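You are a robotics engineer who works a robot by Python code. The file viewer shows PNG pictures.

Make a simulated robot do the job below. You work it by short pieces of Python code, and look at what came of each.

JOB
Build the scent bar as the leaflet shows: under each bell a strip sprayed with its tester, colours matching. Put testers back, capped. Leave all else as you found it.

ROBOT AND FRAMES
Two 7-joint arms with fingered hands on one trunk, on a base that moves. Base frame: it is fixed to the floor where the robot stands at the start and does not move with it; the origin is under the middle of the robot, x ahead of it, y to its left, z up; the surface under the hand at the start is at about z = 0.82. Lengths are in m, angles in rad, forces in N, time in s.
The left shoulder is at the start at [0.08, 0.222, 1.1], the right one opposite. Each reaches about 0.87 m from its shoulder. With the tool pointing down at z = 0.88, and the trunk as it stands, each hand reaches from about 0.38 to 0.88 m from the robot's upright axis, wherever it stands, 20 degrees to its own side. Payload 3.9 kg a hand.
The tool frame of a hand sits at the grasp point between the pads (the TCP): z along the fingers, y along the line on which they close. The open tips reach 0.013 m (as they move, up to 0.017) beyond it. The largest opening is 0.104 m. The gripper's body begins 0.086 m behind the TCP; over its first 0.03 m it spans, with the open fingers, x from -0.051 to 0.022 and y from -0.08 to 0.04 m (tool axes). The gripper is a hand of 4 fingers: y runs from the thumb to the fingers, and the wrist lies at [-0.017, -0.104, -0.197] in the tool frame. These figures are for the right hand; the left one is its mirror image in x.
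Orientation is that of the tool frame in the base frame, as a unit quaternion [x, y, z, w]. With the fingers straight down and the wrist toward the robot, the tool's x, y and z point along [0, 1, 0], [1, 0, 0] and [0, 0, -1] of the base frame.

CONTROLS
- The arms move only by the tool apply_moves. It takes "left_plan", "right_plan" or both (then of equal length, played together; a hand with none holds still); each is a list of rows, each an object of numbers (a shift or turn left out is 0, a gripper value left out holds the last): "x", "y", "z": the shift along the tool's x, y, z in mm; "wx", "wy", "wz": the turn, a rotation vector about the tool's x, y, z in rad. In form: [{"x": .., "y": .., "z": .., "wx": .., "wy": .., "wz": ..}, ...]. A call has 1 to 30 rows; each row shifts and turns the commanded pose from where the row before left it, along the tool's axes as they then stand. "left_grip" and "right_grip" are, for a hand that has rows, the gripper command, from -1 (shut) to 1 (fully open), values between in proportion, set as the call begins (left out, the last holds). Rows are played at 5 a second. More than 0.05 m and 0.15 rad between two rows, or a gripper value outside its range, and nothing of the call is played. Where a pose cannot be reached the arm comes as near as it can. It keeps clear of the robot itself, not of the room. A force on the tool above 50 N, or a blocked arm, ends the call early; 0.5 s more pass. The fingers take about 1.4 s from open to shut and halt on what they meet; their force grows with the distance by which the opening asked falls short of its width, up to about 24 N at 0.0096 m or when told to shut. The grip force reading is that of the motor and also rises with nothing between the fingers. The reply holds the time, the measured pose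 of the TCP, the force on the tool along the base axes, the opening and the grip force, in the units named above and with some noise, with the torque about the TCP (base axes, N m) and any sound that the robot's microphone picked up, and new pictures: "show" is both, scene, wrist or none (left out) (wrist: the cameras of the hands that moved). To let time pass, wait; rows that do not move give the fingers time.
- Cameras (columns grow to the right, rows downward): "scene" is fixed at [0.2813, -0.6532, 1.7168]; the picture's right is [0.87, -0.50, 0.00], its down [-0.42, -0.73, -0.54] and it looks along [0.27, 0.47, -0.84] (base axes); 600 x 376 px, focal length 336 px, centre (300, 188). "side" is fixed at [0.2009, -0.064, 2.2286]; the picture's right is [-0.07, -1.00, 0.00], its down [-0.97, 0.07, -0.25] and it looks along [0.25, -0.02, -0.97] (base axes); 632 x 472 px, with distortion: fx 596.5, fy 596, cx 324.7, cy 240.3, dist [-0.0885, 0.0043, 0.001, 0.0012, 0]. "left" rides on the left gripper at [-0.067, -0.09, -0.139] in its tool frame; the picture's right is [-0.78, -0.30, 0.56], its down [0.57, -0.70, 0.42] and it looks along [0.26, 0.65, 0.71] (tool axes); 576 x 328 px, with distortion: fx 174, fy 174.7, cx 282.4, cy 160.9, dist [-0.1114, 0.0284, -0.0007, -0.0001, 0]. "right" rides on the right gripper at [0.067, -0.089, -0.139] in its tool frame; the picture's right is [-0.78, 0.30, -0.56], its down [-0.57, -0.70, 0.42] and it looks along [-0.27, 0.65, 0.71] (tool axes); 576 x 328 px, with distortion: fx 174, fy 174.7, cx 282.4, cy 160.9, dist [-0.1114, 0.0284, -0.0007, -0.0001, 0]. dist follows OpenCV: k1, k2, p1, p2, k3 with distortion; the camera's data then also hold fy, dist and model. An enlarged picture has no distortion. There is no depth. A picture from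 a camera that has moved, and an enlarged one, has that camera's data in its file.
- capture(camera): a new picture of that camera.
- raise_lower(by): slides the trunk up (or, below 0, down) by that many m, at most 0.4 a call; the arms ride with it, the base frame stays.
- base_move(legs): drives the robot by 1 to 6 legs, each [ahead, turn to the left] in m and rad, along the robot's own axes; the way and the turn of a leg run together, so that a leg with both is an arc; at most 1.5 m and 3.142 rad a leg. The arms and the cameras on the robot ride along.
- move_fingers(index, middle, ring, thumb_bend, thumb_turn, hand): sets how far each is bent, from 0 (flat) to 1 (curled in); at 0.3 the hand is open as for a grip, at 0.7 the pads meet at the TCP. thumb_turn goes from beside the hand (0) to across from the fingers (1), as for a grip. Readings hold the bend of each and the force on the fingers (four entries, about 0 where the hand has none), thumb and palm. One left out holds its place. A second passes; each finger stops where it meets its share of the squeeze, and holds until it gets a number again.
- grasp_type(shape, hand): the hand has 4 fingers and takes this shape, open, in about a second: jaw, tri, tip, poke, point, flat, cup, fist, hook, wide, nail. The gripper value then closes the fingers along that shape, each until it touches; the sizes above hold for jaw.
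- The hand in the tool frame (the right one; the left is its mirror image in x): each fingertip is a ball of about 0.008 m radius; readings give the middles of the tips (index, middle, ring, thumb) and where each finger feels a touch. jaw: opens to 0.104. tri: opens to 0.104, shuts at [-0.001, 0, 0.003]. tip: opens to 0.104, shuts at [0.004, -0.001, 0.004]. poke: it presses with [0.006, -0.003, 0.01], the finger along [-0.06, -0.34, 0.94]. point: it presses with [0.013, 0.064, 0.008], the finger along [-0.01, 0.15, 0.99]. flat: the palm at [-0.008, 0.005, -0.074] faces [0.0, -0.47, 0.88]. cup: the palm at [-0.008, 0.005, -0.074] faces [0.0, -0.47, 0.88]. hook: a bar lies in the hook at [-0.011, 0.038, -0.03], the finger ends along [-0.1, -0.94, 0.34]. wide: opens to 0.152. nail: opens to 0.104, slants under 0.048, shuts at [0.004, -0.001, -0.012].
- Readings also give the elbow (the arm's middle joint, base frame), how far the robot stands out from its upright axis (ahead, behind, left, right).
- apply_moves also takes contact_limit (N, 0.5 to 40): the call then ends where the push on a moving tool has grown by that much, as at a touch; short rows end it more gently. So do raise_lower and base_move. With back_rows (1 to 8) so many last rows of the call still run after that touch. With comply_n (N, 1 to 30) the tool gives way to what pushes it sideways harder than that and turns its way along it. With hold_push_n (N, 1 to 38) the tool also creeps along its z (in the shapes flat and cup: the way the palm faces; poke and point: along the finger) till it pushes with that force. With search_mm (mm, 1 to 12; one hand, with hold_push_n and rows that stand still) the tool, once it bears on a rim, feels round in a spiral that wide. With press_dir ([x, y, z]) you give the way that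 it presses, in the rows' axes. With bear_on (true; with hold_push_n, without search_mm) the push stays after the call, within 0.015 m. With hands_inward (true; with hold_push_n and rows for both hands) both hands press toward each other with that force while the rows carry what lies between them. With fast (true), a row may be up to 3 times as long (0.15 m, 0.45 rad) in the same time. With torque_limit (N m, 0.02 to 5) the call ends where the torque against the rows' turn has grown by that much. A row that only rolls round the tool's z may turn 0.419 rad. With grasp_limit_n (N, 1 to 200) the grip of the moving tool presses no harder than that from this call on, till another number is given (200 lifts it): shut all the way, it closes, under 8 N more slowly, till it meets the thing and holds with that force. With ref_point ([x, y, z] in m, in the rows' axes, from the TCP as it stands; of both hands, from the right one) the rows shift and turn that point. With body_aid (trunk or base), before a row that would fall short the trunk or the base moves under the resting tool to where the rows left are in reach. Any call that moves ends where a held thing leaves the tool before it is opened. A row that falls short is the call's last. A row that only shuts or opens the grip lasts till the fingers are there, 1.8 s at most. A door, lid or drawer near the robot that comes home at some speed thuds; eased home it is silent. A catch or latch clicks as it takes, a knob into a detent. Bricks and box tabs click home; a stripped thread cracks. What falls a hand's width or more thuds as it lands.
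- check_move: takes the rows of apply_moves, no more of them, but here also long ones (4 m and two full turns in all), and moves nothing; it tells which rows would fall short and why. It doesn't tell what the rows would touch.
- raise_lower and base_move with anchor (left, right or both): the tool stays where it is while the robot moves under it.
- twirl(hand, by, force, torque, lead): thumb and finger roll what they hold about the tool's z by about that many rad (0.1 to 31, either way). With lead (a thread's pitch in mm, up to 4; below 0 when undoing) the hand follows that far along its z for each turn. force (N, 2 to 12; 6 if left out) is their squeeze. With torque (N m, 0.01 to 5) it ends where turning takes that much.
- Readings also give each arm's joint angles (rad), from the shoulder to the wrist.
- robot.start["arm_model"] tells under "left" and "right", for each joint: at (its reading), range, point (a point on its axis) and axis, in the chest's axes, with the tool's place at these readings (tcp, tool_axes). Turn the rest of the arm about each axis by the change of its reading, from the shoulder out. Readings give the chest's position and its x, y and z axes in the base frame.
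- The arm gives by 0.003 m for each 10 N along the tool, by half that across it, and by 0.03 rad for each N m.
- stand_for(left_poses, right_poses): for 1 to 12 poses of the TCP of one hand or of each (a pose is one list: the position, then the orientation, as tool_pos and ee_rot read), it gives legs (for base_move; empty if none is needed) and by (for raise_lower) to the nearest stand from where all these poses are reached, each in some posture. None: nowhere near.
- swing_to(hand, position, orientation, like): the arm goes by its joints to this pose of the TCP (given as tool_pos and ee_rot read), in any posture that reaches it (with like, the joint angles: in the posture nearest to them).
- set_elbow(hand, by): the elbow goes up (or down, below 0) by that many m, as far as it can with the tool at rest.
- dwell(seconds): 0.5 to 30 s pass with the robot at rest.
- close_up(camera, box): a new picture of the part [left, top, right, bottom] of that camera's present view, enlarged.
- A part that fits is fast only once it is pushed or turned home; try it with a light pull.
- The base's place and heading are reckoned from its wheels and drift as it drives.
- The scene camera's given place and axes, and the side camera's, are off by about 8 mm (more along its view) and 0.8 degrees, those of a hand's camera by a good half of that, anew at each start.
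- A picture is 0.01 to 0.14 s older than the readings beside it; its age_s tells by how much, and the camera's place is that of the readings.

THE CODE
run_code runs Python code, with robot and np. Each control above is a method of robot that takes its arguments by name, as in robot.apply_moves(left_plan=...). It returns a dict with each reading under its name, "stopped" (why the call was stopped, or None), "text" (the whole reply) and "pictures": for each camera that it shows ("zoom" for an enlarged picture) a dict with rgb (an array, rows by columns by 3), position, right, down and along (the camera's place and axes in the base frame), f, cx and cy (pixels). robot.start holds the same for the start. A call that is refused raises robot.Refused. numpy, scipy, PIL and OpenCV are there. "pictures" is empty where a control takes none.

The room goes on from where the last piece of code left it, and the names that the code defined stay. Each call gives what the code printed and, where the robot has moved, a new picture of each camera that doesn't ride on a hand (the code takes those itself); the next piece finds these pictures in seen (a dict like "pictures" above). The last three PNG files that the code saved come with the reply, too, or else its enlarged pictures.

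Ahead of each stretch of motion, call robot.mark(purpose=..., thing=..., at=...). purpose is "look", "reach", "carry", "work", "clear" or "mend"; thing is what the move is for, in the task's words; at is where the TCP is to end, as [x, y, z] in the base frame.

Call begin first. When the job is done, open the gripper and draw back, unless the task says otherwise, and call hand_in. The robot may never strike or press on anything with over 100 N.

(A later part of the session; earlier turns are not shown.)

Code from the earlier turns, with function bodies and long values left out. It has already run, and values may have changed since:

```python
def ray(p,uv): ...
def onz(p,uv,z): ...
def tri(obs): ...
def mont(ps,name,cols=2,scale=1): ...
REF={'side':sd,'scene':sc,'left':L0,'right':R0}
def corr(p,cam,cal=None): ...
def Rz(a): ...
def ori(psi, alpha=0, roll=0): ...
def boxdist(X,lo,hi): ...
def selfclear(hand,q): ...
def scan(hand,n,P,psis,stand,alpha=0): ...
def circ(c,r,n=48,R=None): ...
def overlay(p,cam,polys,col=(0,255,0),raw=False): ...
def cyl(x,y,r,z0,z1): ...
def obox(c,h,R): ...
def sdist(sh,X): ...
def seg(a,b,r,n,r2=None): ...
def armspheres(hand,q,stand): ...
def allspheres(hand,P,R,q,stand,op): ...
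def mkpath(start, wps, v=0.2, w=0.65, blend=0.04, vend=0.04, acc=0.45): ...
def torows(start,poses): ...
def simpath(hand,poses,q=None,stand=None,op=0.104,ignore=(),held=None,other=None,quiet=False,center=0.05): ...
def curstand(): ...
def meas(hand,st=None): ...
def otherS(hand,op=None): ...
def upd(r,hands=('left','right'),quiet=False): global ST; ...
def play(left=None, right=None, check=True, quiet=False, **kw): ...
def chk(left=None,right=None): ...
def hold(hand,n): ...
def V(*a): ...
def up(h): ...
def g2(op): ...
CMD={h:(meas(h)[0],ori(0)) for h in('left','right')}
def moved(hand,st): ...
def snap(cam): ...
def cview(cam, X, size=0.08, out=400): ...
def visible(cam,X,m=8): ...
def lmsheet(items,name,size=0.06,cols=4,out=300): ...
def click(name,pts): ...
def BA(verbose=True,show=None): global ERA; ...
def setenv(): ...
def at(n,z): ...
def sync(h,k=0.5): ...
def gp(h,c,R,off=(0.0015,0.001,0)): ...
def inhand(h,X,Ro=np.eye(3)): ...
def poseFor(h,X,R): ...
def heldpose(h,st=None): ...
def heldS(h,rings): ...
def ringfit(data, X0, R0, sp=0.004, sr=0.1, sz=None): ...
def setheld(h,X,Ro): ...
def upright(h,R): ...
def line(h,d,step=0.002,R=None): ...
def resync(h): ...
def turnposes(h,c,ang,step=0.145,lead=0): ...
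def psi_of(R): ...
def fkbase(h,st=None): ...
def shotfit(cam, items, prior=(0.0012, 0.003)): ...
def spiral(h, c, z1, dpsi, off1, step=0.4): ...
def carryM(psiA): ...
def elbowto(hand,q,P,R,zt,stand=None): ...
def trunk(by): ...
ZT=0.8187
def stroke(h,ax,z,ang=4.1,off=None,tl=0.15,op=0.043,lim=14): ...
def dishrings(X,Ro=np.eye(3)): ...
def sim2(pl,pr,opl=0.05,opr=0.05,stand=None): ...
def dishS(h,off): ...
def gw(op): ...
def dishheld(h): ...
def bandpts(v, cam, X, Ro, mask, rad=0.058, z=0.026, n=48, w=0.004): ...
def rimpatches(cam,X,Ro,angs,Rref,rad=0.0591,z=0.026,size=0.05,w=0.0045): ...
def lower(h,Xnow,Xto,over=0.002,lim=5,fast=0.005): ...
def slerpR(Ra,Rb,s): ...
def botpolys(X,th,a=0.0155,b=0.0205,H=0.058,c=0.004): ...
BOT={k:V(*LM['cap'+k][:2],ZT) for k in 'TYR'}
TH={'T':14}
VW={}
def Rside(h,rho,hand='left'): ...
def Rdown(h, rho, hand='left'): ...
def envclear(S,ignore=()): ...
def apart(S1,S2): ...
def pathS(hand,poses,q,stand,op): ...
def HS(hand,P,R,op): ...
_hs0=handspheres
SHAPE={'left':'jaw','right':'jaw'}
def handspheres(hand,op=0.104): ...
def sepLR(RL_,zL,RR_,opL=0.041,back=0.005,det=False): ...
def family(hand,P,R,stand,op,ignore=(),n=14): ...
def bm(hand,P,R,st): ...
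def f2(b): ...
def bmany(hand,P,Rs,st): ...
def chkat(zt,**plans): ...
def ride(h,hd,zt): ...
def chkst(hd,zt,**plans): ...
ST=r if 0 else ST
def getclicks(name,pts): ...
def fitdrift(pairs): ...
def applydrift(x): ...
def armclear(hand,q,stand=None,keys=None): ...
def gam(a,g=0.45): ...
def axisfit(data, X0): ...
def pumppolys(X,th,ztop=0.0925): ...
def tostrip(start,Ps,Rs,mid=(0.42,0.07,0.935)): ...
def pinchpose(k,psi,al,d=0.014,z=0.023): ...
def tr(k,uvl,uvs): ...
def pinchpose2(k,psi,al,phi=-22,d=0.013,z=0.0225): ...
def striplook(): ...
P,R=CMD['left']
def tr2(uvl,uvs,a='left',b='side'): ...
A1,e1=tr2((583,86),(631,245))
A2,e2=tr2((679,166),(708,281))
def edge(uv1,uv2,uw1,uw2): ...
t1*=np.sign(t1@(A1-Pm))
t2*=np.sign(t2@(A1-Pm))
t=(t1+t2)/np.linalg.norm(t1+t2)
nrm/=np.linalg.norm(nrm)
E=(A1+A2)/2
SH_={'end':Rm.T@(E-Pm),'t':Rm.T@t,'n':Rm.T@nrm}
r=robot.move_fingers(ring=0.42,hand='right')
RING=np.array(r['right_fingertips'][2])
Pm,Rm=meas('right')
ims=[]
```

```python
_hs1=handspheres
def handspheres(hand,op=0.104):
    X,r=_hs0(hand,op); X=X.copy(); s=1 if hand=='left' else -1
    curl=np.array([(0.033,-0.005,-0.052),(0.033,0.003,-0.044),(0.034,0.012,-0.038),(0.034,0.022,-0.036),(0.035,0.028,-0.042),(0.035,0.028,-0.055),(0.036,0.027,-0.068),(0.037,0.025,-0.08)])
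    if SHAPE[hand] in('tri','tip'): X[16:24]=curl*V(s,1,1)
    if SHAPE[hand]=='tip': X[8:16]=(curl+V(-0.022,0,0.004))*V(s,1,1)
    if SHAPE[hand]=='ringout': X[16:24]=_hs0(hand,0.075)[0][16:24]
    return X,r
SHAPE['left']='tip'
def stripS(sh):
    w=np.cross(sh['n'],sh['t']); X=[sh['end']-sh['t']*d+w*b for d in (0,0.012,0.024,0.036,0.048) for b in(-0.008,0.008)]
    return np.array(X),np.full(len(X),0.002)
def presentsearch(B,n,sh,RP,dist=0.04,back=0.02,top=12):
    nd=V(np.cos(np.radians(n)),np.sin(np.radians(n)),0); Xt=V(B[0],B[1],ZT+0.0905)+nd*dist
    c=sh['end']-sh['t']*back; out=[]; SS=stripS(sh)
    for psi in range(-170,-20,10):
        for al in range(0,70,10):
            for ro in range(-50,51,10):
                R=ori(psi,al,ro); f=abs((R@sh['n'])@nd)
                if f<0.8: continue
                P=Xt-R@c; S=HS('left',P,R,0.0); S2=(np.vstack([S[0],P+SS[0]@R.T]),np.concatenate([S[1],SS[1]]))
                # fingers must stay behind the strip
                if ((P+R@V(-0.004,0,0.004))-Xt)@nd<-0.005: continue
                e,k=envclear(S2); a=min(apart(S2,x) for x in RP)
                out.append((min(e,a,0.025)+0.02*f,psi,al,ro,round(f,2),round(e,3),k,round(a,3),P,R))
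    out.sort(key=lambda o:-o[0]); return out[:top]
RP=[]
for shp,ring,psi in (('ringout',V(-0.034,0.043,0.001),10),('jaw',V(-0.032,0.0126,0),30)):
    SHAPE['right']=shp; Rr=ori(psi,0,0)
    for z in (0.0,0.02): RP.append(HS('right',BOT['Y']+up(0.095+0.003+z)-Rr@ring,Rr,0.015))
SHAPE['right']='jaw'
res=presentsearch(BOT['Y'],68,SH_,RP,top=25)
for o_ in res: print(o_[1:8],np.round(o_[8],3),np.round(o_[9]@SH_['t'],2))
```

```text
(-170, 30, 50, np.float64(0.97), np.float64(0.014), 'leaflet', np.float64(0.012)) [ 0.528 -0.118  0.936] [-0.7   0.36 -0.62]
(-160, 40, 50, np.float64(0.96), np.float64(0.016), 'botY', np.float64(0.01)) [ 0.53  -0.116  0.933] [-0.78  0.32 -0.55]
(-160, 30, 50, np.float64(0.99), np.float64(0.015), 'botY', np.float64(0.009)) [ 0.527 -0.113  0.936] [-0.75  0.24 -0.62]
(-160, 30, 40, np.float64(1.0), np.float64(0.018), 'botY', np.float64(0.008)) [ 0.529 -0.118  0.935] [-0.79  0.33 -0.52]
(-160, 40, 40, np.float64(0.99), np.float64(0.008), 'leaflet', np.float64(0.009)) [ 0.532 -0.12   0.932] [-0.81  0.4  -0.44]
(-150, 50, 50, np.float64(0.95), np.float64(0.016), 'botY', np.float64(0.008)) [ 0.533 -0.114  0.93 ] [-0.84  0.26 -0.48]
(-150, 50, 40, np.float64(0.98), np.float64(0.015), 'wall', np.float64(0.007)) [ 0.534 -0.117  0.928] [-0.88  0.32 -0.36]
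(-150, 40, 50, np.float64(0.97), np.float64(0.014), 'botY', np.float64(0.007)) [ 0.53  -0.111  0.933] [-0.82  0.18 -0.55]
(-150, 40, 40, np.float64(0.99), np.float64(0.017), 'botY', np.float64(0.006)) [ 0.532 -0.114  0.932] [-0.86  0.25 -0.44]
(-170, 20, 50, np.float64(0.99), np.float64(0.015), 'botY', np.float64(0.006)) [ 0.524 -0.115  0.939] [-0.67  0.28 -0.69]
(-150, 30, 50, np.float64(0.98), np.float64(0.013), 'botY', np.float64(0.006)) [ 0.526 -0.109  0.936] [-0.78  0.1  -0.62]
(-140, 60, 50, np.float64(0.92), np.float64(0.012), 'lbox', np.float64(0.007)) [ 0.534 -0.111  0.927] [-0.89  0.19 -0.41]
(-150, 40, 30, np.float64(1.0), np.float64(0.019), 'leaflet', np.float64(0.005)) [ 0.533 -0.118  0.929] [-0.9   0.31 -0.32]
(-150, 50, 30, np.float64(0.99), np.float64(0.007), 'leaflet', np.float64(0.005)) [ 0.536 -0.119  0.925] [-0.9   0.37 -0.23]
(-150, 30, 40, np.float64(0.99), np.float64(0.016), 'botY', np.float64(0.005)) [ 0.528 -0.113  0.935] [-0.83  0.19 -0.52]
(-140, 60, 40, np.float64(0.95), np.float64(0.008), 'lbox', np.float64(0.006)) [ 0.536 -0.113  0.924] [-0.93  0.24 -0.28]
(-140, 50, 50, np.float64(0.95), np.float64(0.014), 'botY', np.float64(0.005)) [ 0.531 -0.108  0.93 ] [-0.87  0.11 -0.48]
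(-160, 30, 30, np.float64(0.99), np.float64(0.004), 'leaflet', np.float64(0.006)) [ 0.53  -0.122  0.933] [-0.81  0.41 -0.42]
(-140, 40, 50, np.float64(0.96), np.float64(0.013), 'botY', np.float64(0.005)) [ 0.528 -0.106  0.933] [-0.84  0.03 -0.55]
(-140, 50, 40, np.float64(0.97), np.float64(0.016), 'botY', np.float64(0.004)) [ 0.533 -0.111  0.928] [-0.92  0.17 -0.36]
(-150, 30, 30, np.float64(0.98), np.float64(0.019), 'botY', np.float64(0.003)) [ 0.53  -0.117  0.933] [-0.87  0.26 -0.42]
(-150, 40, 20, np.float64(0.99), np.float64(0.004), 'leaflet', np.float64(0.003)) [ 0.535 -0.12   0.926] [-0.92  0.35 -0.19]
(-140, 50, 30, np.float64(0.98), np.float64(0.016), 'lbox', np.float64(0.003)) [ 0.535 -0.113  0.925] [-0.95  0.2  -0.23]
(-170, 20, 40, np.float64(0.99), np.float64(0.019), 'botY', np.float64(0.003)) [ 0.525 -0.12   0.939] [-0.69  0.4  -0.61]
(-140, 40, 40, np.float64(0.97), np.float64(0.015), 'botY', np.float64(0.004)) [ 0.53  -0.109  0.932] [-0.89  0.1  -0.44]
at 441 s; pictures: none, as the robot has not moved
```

```python
def presentpose(B,n,sh,R,dist=0.047,back=0.02):
    nd=V(np.cos(np.radians(n)),np.sin(np.radians(n)),0); Xt=V(B[0],B[1],ZT+0.0905)+nd*dist
    return Xt-R@(sh['end']-sh['t']*back),R
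nd=V(np.cos(np.radians(68)),np.sin(np.radians(68)),0)
for psi,al,ro in [(-150,45,35),(-135,45,35),(-120,45,35),(-110,45,25),(-125,35,40),(-130,50,20),(-115,30,30)]:
    Pp,Rp=presentpose(BOT['Y'],68,SH_,ori(psi,al,ro))
    P0_,R0_=CMD['left']
    ps=mkpath(CMD['left'],[(P0_+V(0.05,-0.03,0.06),slerpR(R0_,Rp,0.08)),(V(0.46,0.05,0.975),slerpR(R0_,Rp,0.45)),(Pp+nd*0.06+V(-0.02,0,0.02),Rp),(Pp,Rp)])
    S=HS('left',Pp,Rp,0.0); SS=stripS(SH_); S2=(np.vstack([S[0],Pp+SS[0]@Rp.T]),np.concatenate([S[1],SS[1]]))
    print(psi,al,ro,'facing %.2f'%abs((Rp@SH_['n'])@nd),'apart',np.round([apart(S2,x) for x in RP],3),end=' ')
    o=simpath('left',ps,op=0.0,center=0,held=stripS(SH_))
```

```text
-150 45 35 facing 0.99 apart [0.022 0.033 0.01  0.022] left rows 23 ikerr 0.058 margin 0.03 self 0.047 dq 0.76 elbowz 1.09 [(-17, 'bellY', 12, 'arm'), (-15, 'knobY', 12, 'arm'), (18, 'wall', 20, 'hand'), (20, 'lbox', 22, 'hand'), (22, 'leaflet', 22, 'hand'), (23, 'knobT', 9, 'hand'), (24, 'bellT', 8, 'hand'), (25, 'botY', 22, 'held'), (28, 'rail', 0, 'held'), (30, 'capT', 17, 'hand')] q [ 1.22  0.14 -2.54  0.36  0.63  1.88  0.08]
-135 45 35 facing 0.96 apart [0.019 0.031 0.007 0.019] left rows 21 ikerr 0.024 margin 0.03 self 0.047 dq 0.72 elbowz 1.09 [(-19, 'knobY', 12, 'arm'), (-9, 'bellY', 11, 'arm'), (21, 'botY', 20, 'held'), (25, 'lbox', 20, 'hand'), (29, 'rail', 0, 'held'), (33, 'capY', 20, 'held')] q [ 1.03  0.07 -2.54  0.07  0.77  1.85  0.22]
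-120 45 35 facing 0.86 apart [0.018 0.028 0.005 0.015] left rows 19 ikerr 0.000 margin 0.13 self 0.045 dq 0.16 elbowz 1.09 [(-19, 'knobY', 12, 'arm'), (0, 'bellY', 10, 'arm'), (18, 'botY', 18, 'held'), (29, 'capY', 18, 'held'), (29, 'rail', 0, 'held')] q [ 0.79  0.33 -1.03  0.57 -0.61  1.49  0.41]
-110 45 25 facing 0.76 apart [0.018 0.026 0.005 0.013] left rows 18 ikerr 0.000 margin 0.12 self 0.044 dq 0.16 elbowz 1.09 [(-15, 'knobY', 11, 'arm'), (11, 'bellY', 11, 'arm'), (18, 'botY', 17, 'held'), (26, 'capY', 17, 'held'), (28, 'rail', 0, 'held')] q [ 0.69  0.44 -1.03  0.82 -0.55  1.25  0.63]
-125 35 40 facing 0.86 apart [0.02  0.02  0.006 0.008] left rows 20 ikerr 0.000 margin 0.12 self 0.044 dq 0.14 elbowz 1.09 [(-6, 'knobY', 12, 'arm'), (15, 'bellY', 11, 'arm'), (17, 'botY', 19, 'held'), (28, 'rail', 0, 'held'), (29, 'capY', 19, 'held')] q [ 0.73  0.45 -1.01  0.86 -0.72  1.3   0.45]
-130 50 20 facing 0.95 apart [0.017 0.028 0.003 0.015] left rows 20 ikerr 0.035 margin 0.03 self 0.047 dq 0.70 elbowz 1.10 [(-20, 'knobY', 11, 'arm'), (-8, 'bellY', 12, 'arm'), (16, 'lbox', 19, 'hand'), (24, 'botY', 19, 'held'), (26, 'capT', 16, 'hand'), (29, 'rail', 0, 'held'), (30, 'leaflet', 19, 'hand'), (34, 'capY', 19, 'held')] q [ 1.15  0.16 -2.54  0.36  0.83  1.77  0.38]
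-115 30 30 facing 0.72 apart [ 0.014  0.012  0.001 -0.001] left rows 19 ikerr 0.000 margin 0.12 self 0.043 dq 0.15 elbowz 1.10 [(17, 'botY', 18, 'held'), (21, 'knobY', 12, 'arm'), (25, 'capY', 18, 'held'), (28, 'rail', 0, 'held')] q [ 0.7   0.6  -1.08  1.14 -0.71  0.97  0.74]
at 441 s; pictures: none, as the robot has not moved
```

```python
Pp,Rp=presentpose(BOT['Y'],68,SH_,ori(-123,38,38))
P0_,R0_=CMD['left']
for zm,ym in [(1.0,0.03),(1.02,0.0)]:
    ps=mkpath(CMD['left'],[(P0_+V(0.06,-0.04,0.075),slerpR(R0_,Rp,0.1)),(V(0.46,ym,zm),slerpR(R0_,Rp,0.5)),(Pp+nd*0.05+V(-0.01,0,0.04),Rp),(Pp+nd*0.012,Rp)],v=0.17)
    o=simpath('left',ps,op=0.0,center=0,held=stripS(SH_),other=otherS('left',0.015))
    chk(left=ps)
```

```text
left rows 20 ikerr 0.000 margin 0.12 self 0.043 dq 0.15 elbowz 1.10 [(9, 'knobY', 12, 'arm'), (27, 'botY', 19, 'held'), (29, 'rail', 0, 'held'), (35, 'bellY', 11, 'arm')] q [ 0.75  0.44 -1.03  0.78 -0.67  1.36  0.44]
check: every row is in reach
left rows 20 ikerr 0.000 margin 0.12 self 0.043 dq 0.16 elbowz 1.09 [(20, 'knobY', 12, 'arm'), (27, 'botY', 19, 'held'), (29, 'rail', 0, 'held')] q [ 0.75  0.45 -1.05  0.79 -0.64  1.35  0.43]
check: every row is in reach
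at 441 s; pictures: scene, side
```

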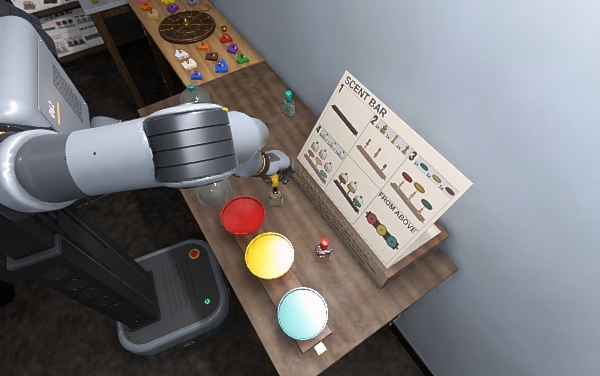

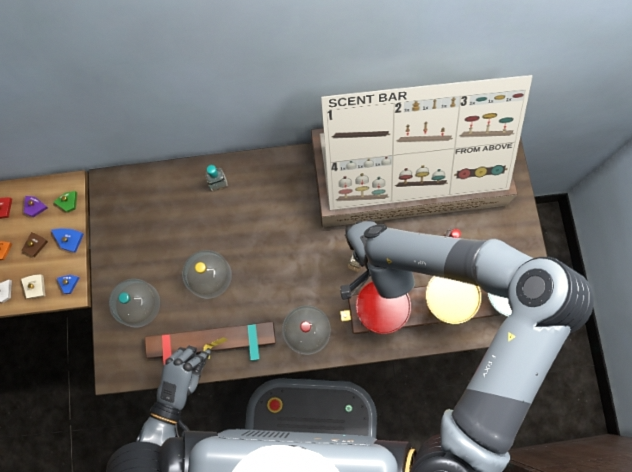

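```python
ps=mkpath(CMD['left'],[(P0_+V(0.06,-0.04,0.08),slerpR(R0_,Rp,0.1)),(V(0.46,0.0,1.035),slerpR(R0_,Rp,0.5)),(Pp+nd*0.05+V(-0.01,0,0.06),Rp),(Pp+nd*0.012,Rp)],v=0.17)
o=simpath('left',ps,op=0.0,center=0,held=stripS(SH_),other=otherS('left',0.015))
robot.mark(purpose='carry',thing='yellow strip',at=[float(v) for v in Pp])
r=play(left=ps)
print(r['left_fingertips'],r['right_fingertips'],r['right_bend'])
def spraylook(k,size=0.13,cams=('left','right','scene','side')):
    ims=[]; n=TH[k]; nd=V(np.cos(np.radians(n)),np.sin(np.radians(n)),0); N0=BOT[k]+up(0.0905)
    Pm,Rm=meas('left'); w=np.cross(SH_['n'],SH_['t'])
    pol=np.array([Pm+Rm@(SH_['end']-SH_['t']*d+w*b) for d,b in((0.045,-0.009),(0,-0.009),(0,0.009),(0.045,0.009))])
    for cam in cams:
        snap(cam); v=cview(cam,N0+nd*0.03,size,500); VW['p',cam]=v; w_=dict(v); w_['rgb']=gam(v['rgb'],0.6)
        ims.append(overlay(w_,cam,[np.array([N0+nd*0.0055,N0+nd*0.06]),pol,circ(BOT[k]+up(0.095),0.0055,20)]))
    mont(ims,'b.png',4,1)
spraylook('Y')
```

```text
left rows 21 ikerr 0.000 margin 0.12 self 0.043 dq 0.15 elbowz 1.10 [(27, 'botY', 20, 'held'), (29, 'rail', 0, 'held')] q [ 0.76  0.45 -1.06  0.79 -0.63  1.35  0.43]
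t 445.5 stopped: None {'right_touch': [[0.0051, 0.0077, 0.0041], [-0.0095, 0.0074, 0.0048], None, [0.0004, -0.0121, 0.0042]], "left joints allow a turn about the tool's z of": [3.491, -4.887]}
  left [ 0.5323 -0.0832  0.9282] dcmd [-1.3  0.4 -3.8] [ 0.2  0.2 -0.2] F [0.1, -0.3, 0.0] T [0.0, 0.03, 0.0] op 0.0 gf 2.9 ff [0.0, 0.1, 0.1, 0.0, 0.0, 0.0] 
     q [0.752, 0.443, -1.045, 0.777, -0.653, 1.358, 0.433] elbow [0.3234, 0.2622, 1.1302] chestz 1.3136
[[-0.0069, 0.0003, 0.0027], [0.0114, -0.0037, -0.0519], [0.0294, -0.0057, -0.0598], [0.0053, -0.0077, 0.0029]] [[0.0076, 0.0111, 0.0034], [-0.0105, 0.0113, 0.004], [-0.0304, 0.0148, 0.0001], [-0.0002, -0.0187, 0.005]] [0.67, 0.66, 0.65, 0.67, 1.0]
at 449 s; pictures: scene, side, b.png
```

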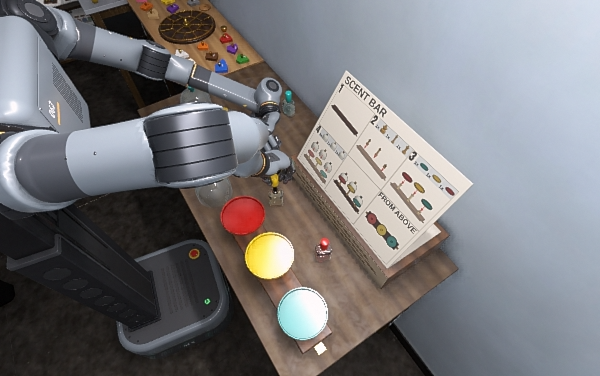

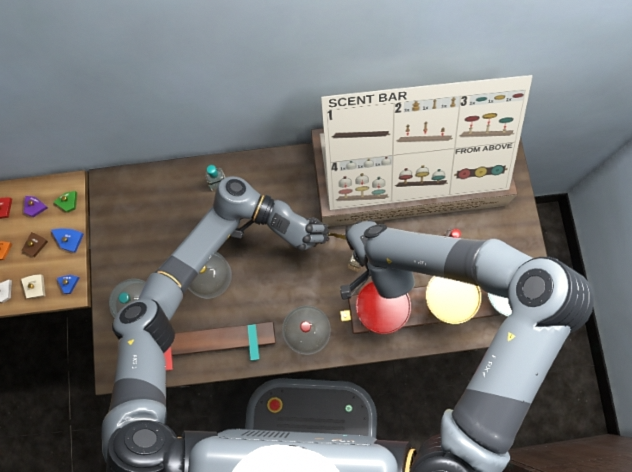

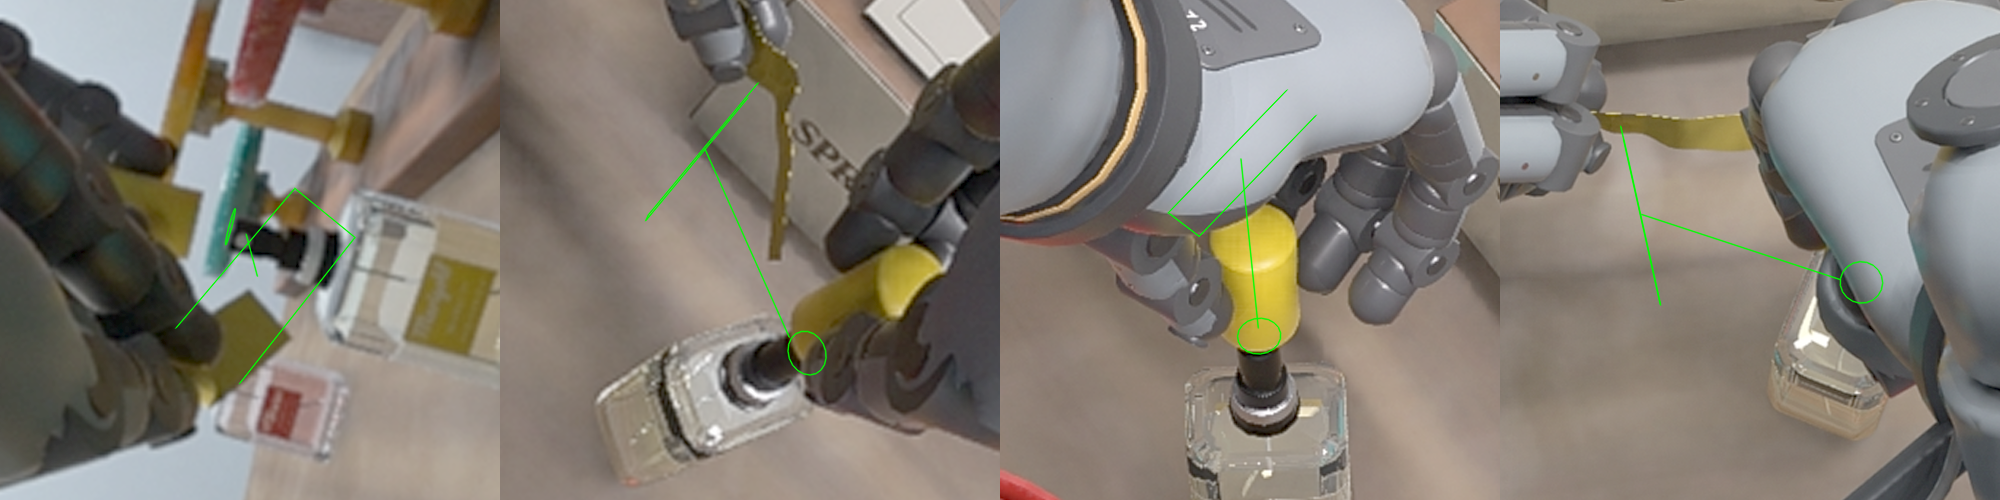

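```python
Pm,Rm=meas('left')
ims=[]
for cam in ('left','right','side'):
    v=cview(cam,Pm+Rm@V(0,0,0.03),0.1,660); VW['p',cam]=v; w_=dict(v); w_['rgb']=gam(v['rgb'],0.55); ims.append(w_['rgb'])
mont(ims,'b.png',3,1)
```

```text
at 454 s; pictures: b.png
```

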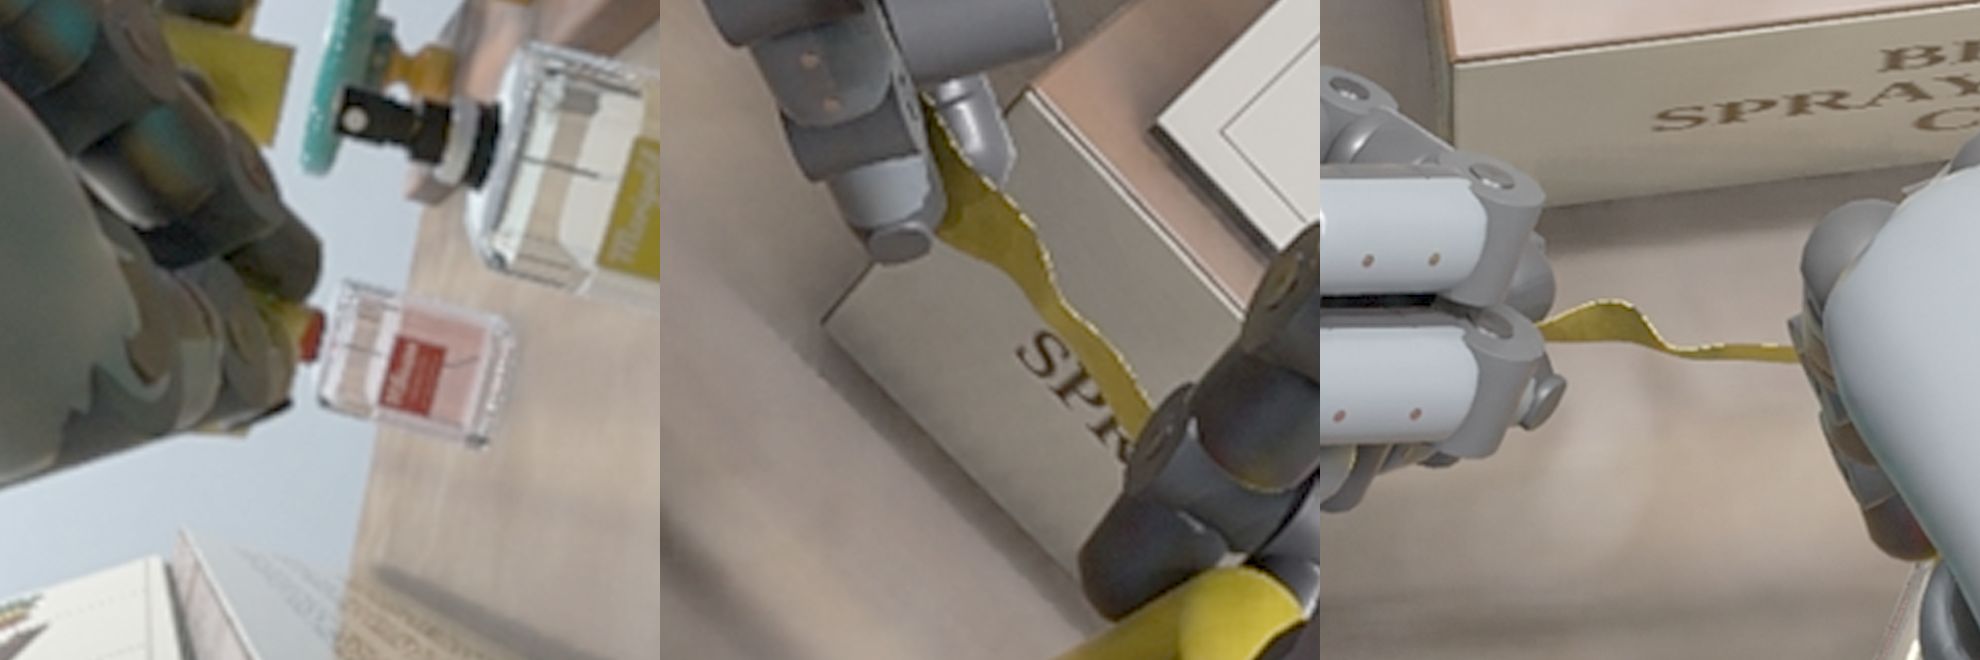

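```python
ims=[]
for cam in ('right','side','left'):
    v=cview(cam,Pm+Rm@V(-0.005,0.01,0.025),0.12,660); VW['p',cam]=v; w_=dict(v); w_['rgb']=gam(v['rgb'],0.55); ims.append(w_['rgb'])
mont(ims,'b.png',3,1)
```

```text
at 459 s; pictures: b.png
```

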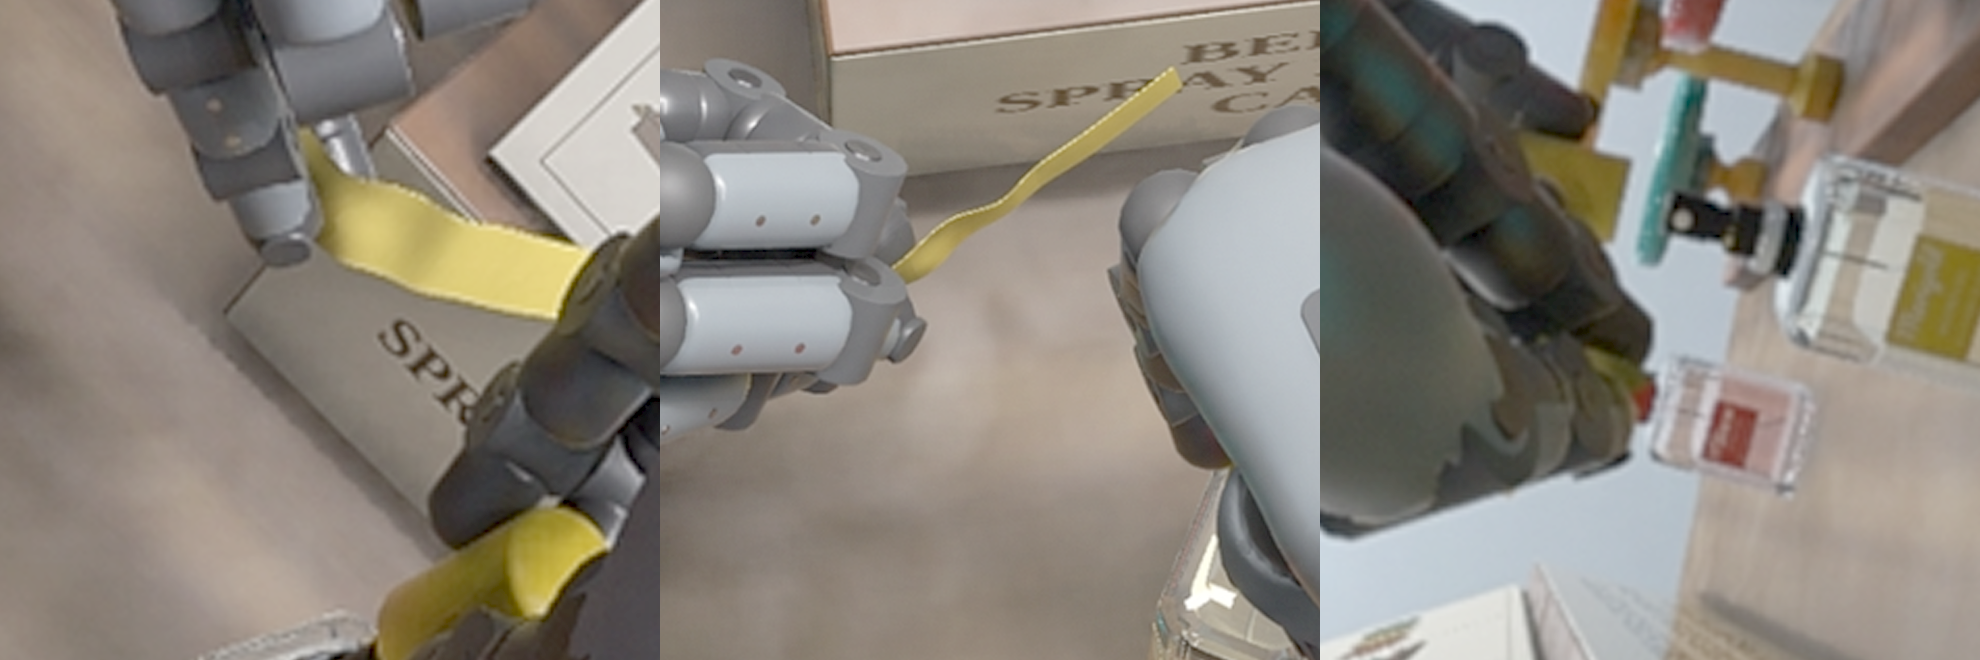

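```python
RING=V(-0.0304,0.0148,0.0001)
Pl,Rl=CMD['left']; N0=BOT['Y']+up(0.0905); side=V(-nd[1],nd[0],0)
for psi in [30,50,65]:
    Rr=ori(psi,0,0); Pr=BOT['Y']+up(0.095+0.008)-Rr@RING
    s=''
    for dist,lat in [(0.05,0.03),(0.058,0.03),(0.058,0.02),(0.065,0.03)]:
        Xp=N0+nd*dist+side*lat+up(0.005); P=Xp-Rl@V(0,-0.004,0.003)
        s+=' %.3f'%min(apart(HS('left',P,Rl,0.0),HS('right',Pr+up(z),Rr,0.015)) for z in(-0.007,0.01))
    ps=mkpath(CMD['right'],[(Pr+up(0.028),Rr),(Pr+up(0.004),Rr)],blend=0.01)
    print(psi,s,end=' '); o=simpath('right',ps,op=0.015,center=0,ignore=('capY',))
print(envclear(HS('left',P,Rl,0.0)))
```

```text
30  -0.004 0.003 0.001 0.009 right rows 5 ikerr 0.000 margin 0.24 self 0.133 dq 0.05 elbowz 1.41 [(28, 'dishR', 4, 'hand'), (33, 'botY', 4, 'hand')] q [ 1.76  0.91 -2.19  1.99 -2.62  0.43 -1.55]
50  0.003 0.010 0.010 0.017 right rows 8 ikerr 0.000 margin 0.17 self 0.129 dq 0.09 elbowz 1.42 [(20, 'dishR', 7, 'hand'), (33, 'botY', 7, 'hand')] q [ 1.83  0.9  -2.31  1.92 -2.69  0.09 -1.74]
65  0.012 0.019 0.016 0.025 right rows 10 ikerr 0.000 margin 0.08 self 0.126 dq 0.10 elbowz 1.43 [(18, 'dishR', 9, 'hand'), (33, 'botY', 9, 'hand')] q [ 1.86  0.85 -2.38  1.84 -2.78 -0.15 -1.82]
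(np.float64(0.03779585693696963), 'bellY')
at 459 s; pictures: none, as the robot has not moved
```

```python
Rr=ori(55,0,0); Pr=BOT['Y']+up(0.095+0.008)-Rr@RING
sync('right',0.7); sync('left',0.7); Pl,Rl=CMD['left']
psR=mkpath(CMD['right'],[(Pr+up(0.027),slerpR(CMD['right'][1],Rr,0.8)),(Pr+up(0.004),Rr)],blend=0.01)
Xp=N0+nd*0.058+side*0.026+up(0.005); P=Xp-Rl@V(0,-0.004,0.003)
psL=mkpath(CMD['left'],[(P,Rl)],v=0.05)
robot.mark(purpose='reach',thing='yellow tester pump',at=[float(v) for v in Pr])
def quicklook(k,r,size=0.13,cams=('scene','left','right','side'),out=500):
    ims=[]; n=TH[k]; nd=V(np.cos(np.radians(n)),np.sin(np.radians(n)),0); N0=BOT[k]+up(0.0905)
    for cam in cams:
        if cam in r['pictures']: REF[cam]=r['pictures'][cam]
        elif cam in('left','right'): snap(cam)
        VW['p',cam]=cview(cam,N0+nd*(0.03 if cam!='scene' else 0.01),size if cam!='scene' else 0.09,out)
    Pm,Rm=meas('right')
    for cam in cams:
        v=VW['p',cam]; w_=dict(v); w_['rgb']=gam(v['rgb'],0.6)
        ims.append(overlay(w_,cam,[np.array([N0+nd*0.0055,N0+nd*0.06]),N0+nd*0.04,circ(BOT[k]+up(0.095),0.0055,20),Pm+Rm@np.array(ST['right_fingertips'][2])]))
    mont(ims,'b.png',len(cams),1)
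r=play(left=psL,right=psR,show='wrist',check=False)
print(r['left_fingertips'],r['right_fingertips'])
quicklook('Y',r)
```

```text
t 461.4 stopped: None {'right_touch': [[0.0047, 0.0066, 0.0036], [-0.0088, 0.0078, 0.0037], None, [-0.0008, -0.0118, 0.0041]], "left joints allow a turn about the tool's z of": [3.316, -3.84], "right joints allow a turn about the tool's z of": [6.283, -1.222]}
  left [ 0.4822 -0.091   0.9183] dcmd [1.8 0.3 0.3] [-0.1 -0.3 -0. ] F [4.5, 2.4, 0.4] T [0.01, 0.0, 0.0] op 0.0 gf 2.5 ff [0.0, 0.0, 0.0, 0.0, 0.0, 0.0] 
     q [0.623, 0.527, -1.037, 1.037, -0.705, 1.225, 0.463] elbow [0.2923, 0.2977, 1.1133] chestz 1.3128
  right [ 0.4526 -0.1493  0.9259] dcmd [-0.   0.7  0.1] [ 0.  -0.3  0.2] F [-0.3, 0.4, 0.1] T [-0.02, -0.01, 0.05] op 0.0152 gf 9.0 ff [4.6, 5.4, 0.1, 0.0, 8.8, 0.1] 
     q [1.845, 0.881, -2.354, 1.864, -2.506, -0.024, -1.984] elbow [0.302, -0.371, 1.4281] chestz 1.3128
[[-0.0064, 0.0023, 0.0034], [0.0114, -0.0037, -0.0519], [0.0294, -0.0057, -0.0598], [0.0029, -0.0081, 0.0035]] [[0.0076, 0.0111, 0.0034], [-0.0105, 0.0113, 0.004], [-0.0304, 0.0148, 0.0001], [-0.0002, -0.0187, 0.005]]
at 463 s; pictures: scene, side, b.png
```

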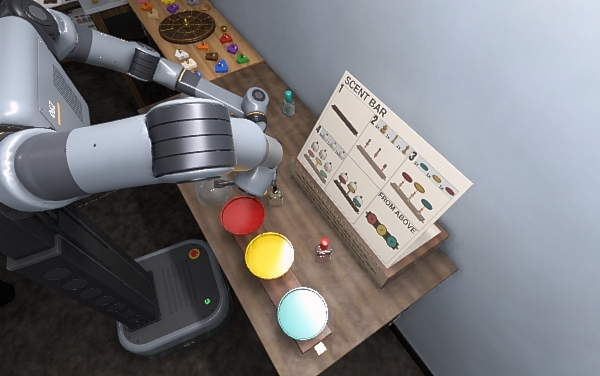

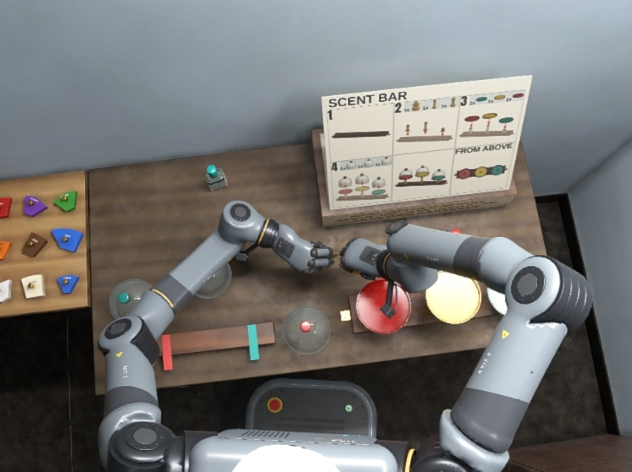

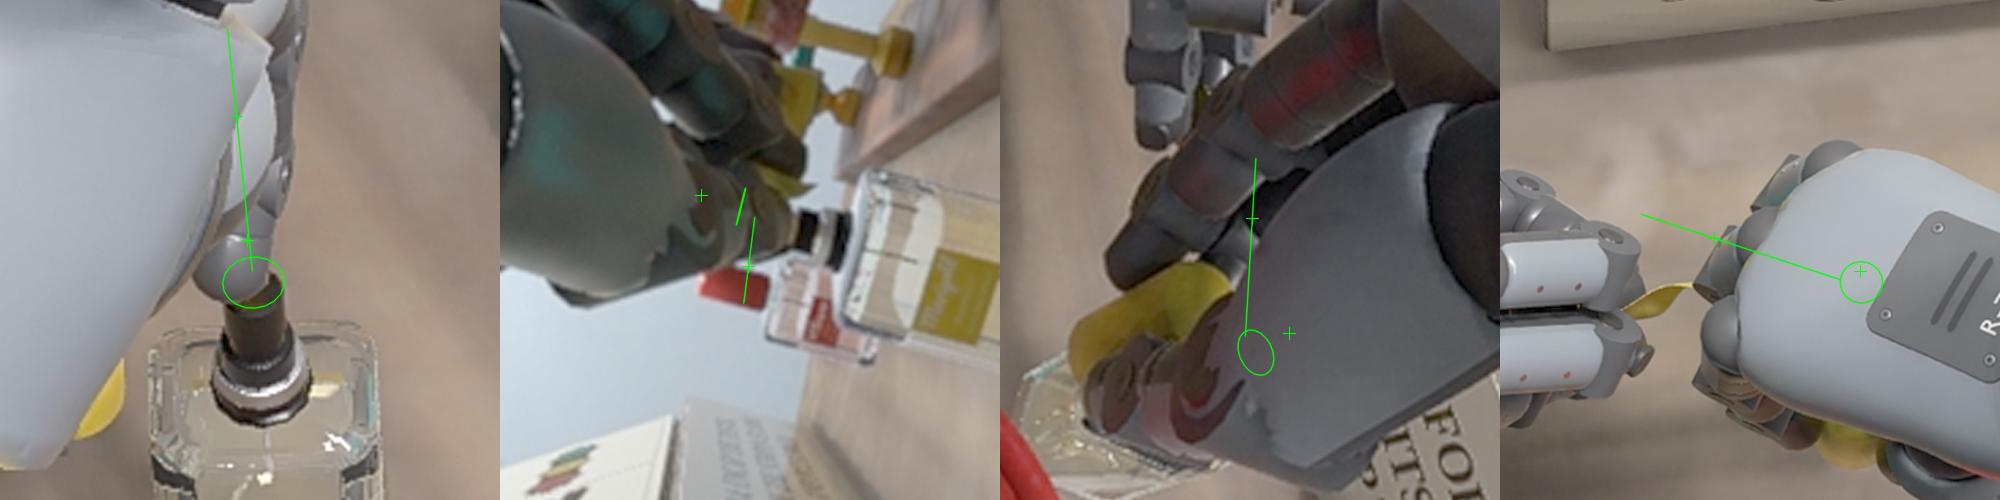

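```python
ims=[]
for cam,X,s in (('left',N0+nd*0.03+side*0.02,0.10),('right',N0+nd*0.03+side*0.02,0.12),('side',N0+nd*0.03+side*0.02,0.12),('scene',N0+nd*0.02,0.2)):
    v=cview(cam,X,s,700); VW['p',cam]=v; ims.append(gam(v['rgb'],0.55))
mont(ims,'b.png',2,1)
```

```text
at 463 s; pictures: b.png
```

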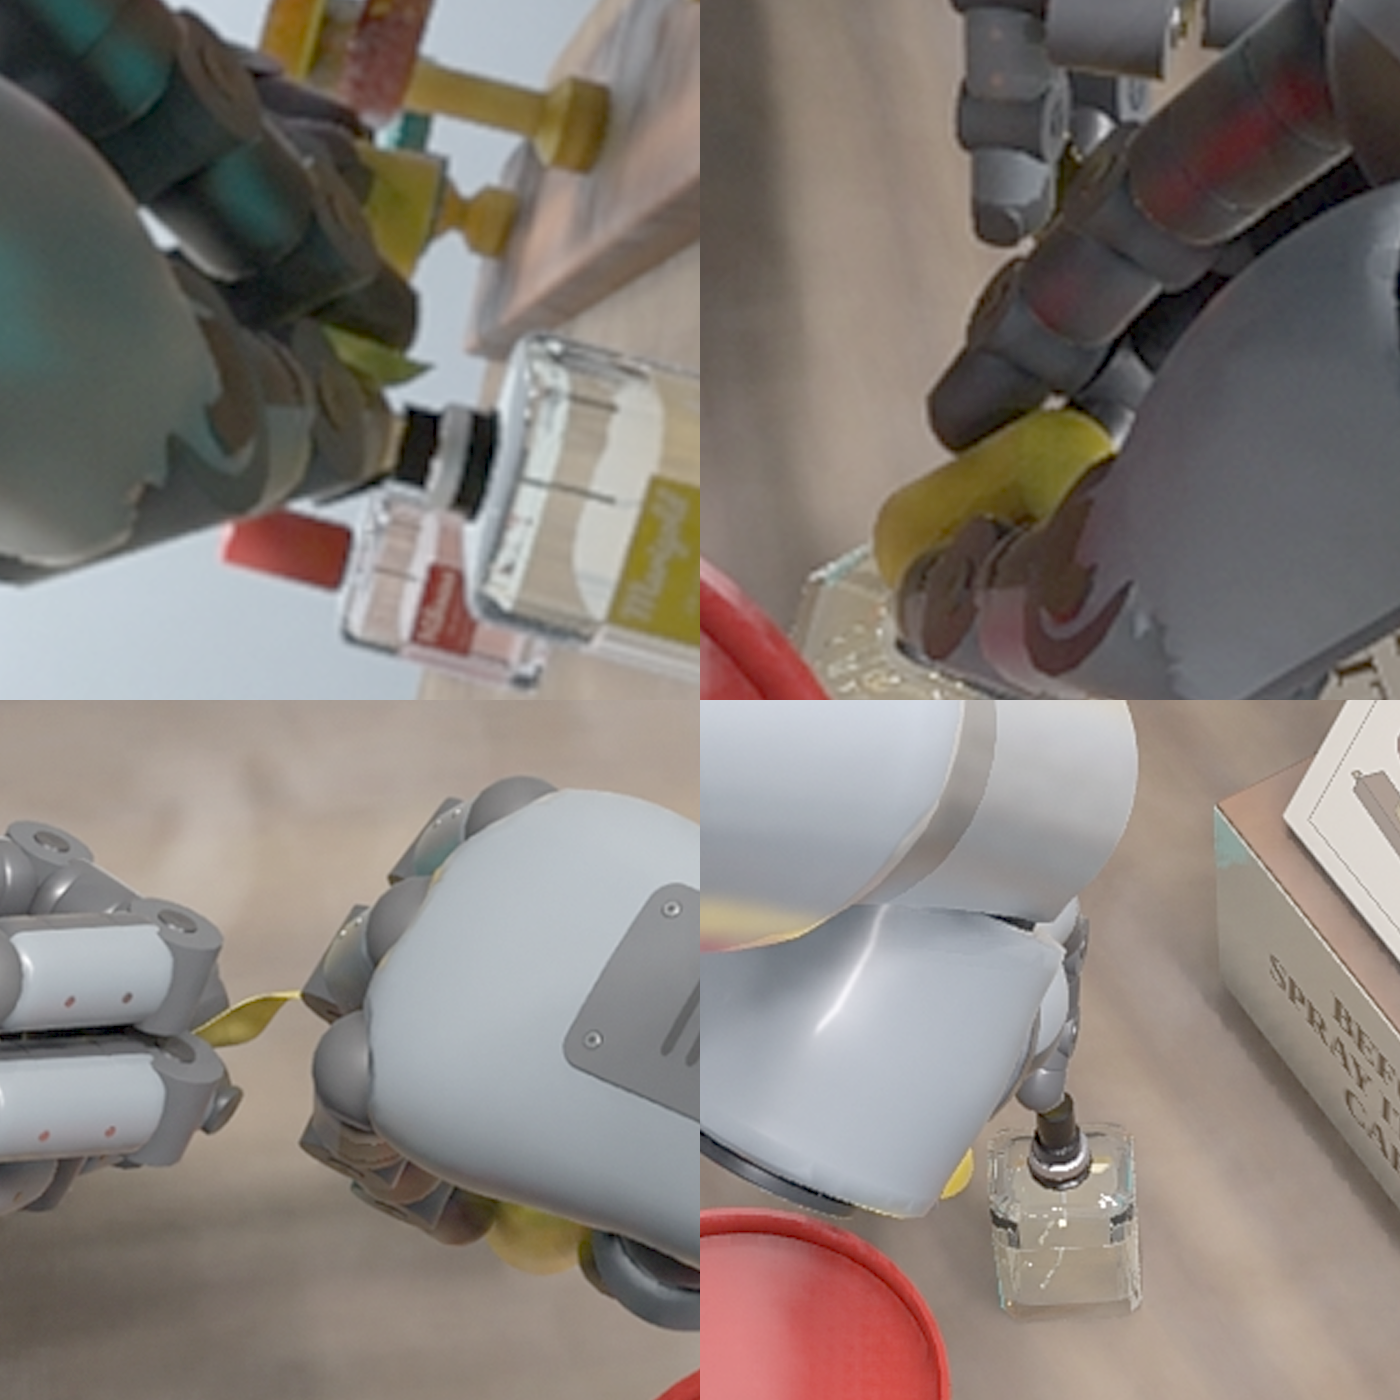

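```python
PINCH=V(-0.002,-0.003,0.0035)
Pl,Rl=CMD['left']
for dpsi in [50,62]:
  for dist,lat in [(0.048,0.026),(0.054,0.026)]:
    R2=Rz(np.radians(dpsi))@Rl
    Xp=N0+nd*dist+side*lat+up(0.007)
    X0=Pl+Rl@PINCH
    ps=mkpath(CMD['left'],[(X0+nd*0.02+up(0.004)-slerpR(Rl,R2,0.15)@PINCH,slerpR(Rl,R2,0.15)),(Xp+nd*0.02+up(0.004)-slerpR(Rl,R2,0.7)@PINCH,slerpR(Rl,R2,0.7)),(Xp-R2@PINCH,R2)],blend=0.01)
    print(dpsi,dist,end=' '); o=simpath('left',ps,op=0.0,center=0,other=otherS('left',0.015))
```

```text
50 0.048 left rows 9 ikerr 0.000 margin 0.83 self 0.097 dq 0.16 elbowz 1.06 [(-10, 'other', 8, 'hand'), (9, 'knobY', 2, 'arm'), (10, 'bellR', 8, 'hand'), (13, 'bellY', 2, 'arm'), (23, 'knobR', 8, 'hand'), (29, 'capY', 8, 'hand'), (34, 'botY', 8, 'hand')] q [ 0.1   0.55 -0.87  1.67 -0.85  0.17  0.58]
50 0.054 left rows 9 ikerr 0.000 margin 0.83 self 0.100 dq 0.16 elbowz 1.06 [(-6, 'other', 8, 'hand'), (8, 'knobY', 2, 'arm'), (10, 'bellR', 8, 'hand'), (13, 'bellY', 2, 'arm'), (29, 'knobR', 8, 'hand'), (33, 'capY', 8, 'hand')] q [ 0.1   0.56 -0.86  1.67 -0.85  0.18  0.57]
62 0.048 left rows 11 ikerr 0.000 margin 0.80 self 0.051 dq 0.15 elbowz 1.04 [(-13, 'other', 10, 'hand'), (-10, 'knobR', 10, 'hand'), (9, 'knobY', 2, 'arm'), (10, 'bellR', 10, 'hand'), (12, 'bellY', 2, 'arm'), (27, 'capY', 10, 'hand'), (34, 'botY', 10, 'hand')] q [-0.02  0.43 -0.84  1.71 -0.92 -0.04  0.53]
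62 0.054 left rows 11 ikerr 0.000 margin 0.80 self 0.054 dq 0.15 elbowz 1.04 [(-13, 'other', 10, 'hand'), (-5, 'knobR', 10, 'hand'), (8, 'knobY', 2, 'arm'), (10, 'bellR', 10, 'hand'), (12, 'bellY', 2, 'arm'), (32, 'capY', 10, 'hand')] q [-0.02  0.44 -0.83  1.72 -0.91 -0.03  0.52]
at 463 s; pictures: none, as the robot has not moved
```

```python
Pm,Rm=meas('left'); Xpin=Pm+Rm@PINCH
# free end from the hand camera ray and the strip's heading seen from above
o_,d_=ray(corr(VW['p','left'],'left'),(432,370))
a_=onz(corr(VW['p','side'],'side'),(205,335),Xpin[2]+0.005); b_=onz(corr(VW['p','side'],'side'),(298,296),Xpin[2]+0.002); print(Xpin,a_,b_,np.degrees(np.arctan2(*(b_-a_)[[1,0]])))
for tt in np.arange(0.17,0.25,0.01): X=o_+d_*tt; print(np.round(X,4),'len %.3f'%np.linalg.norm(X-Xpin))
print(Rm)
```

```text
[ 0.4834 -0.0915  0.9134] [ 0.4806 -0.095   0.9184] [ 0.4871 -0.1114  0.9154] -68.18300182757496
[ 0.482  -0.0752  0.902 ] len 0.020
[ 0.4813 -0.0851  0.9009] len 0.014
[ 0.4805 -0.095   0.8999] len 0.014
[ 0.4797 -0.1049  0.8988] len 0.020
[ 0.4789 -0.1149  0.8977] len 0.028
[ 0.4781 -0.1248  0.8967] len 0.038
[ 0.4773 -0.1347  0.8956] len 0.047
[ 0.4765 -0.1446  0.8946] len 0.057
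[[ 0.6575 -0.7499  0.0726]
 [-0.4304 -0.4529 -0.7808]
 [ 0.6184  0.4822 -0.6205]]
at 463 s; pictures: none, as the robot has not moved
```

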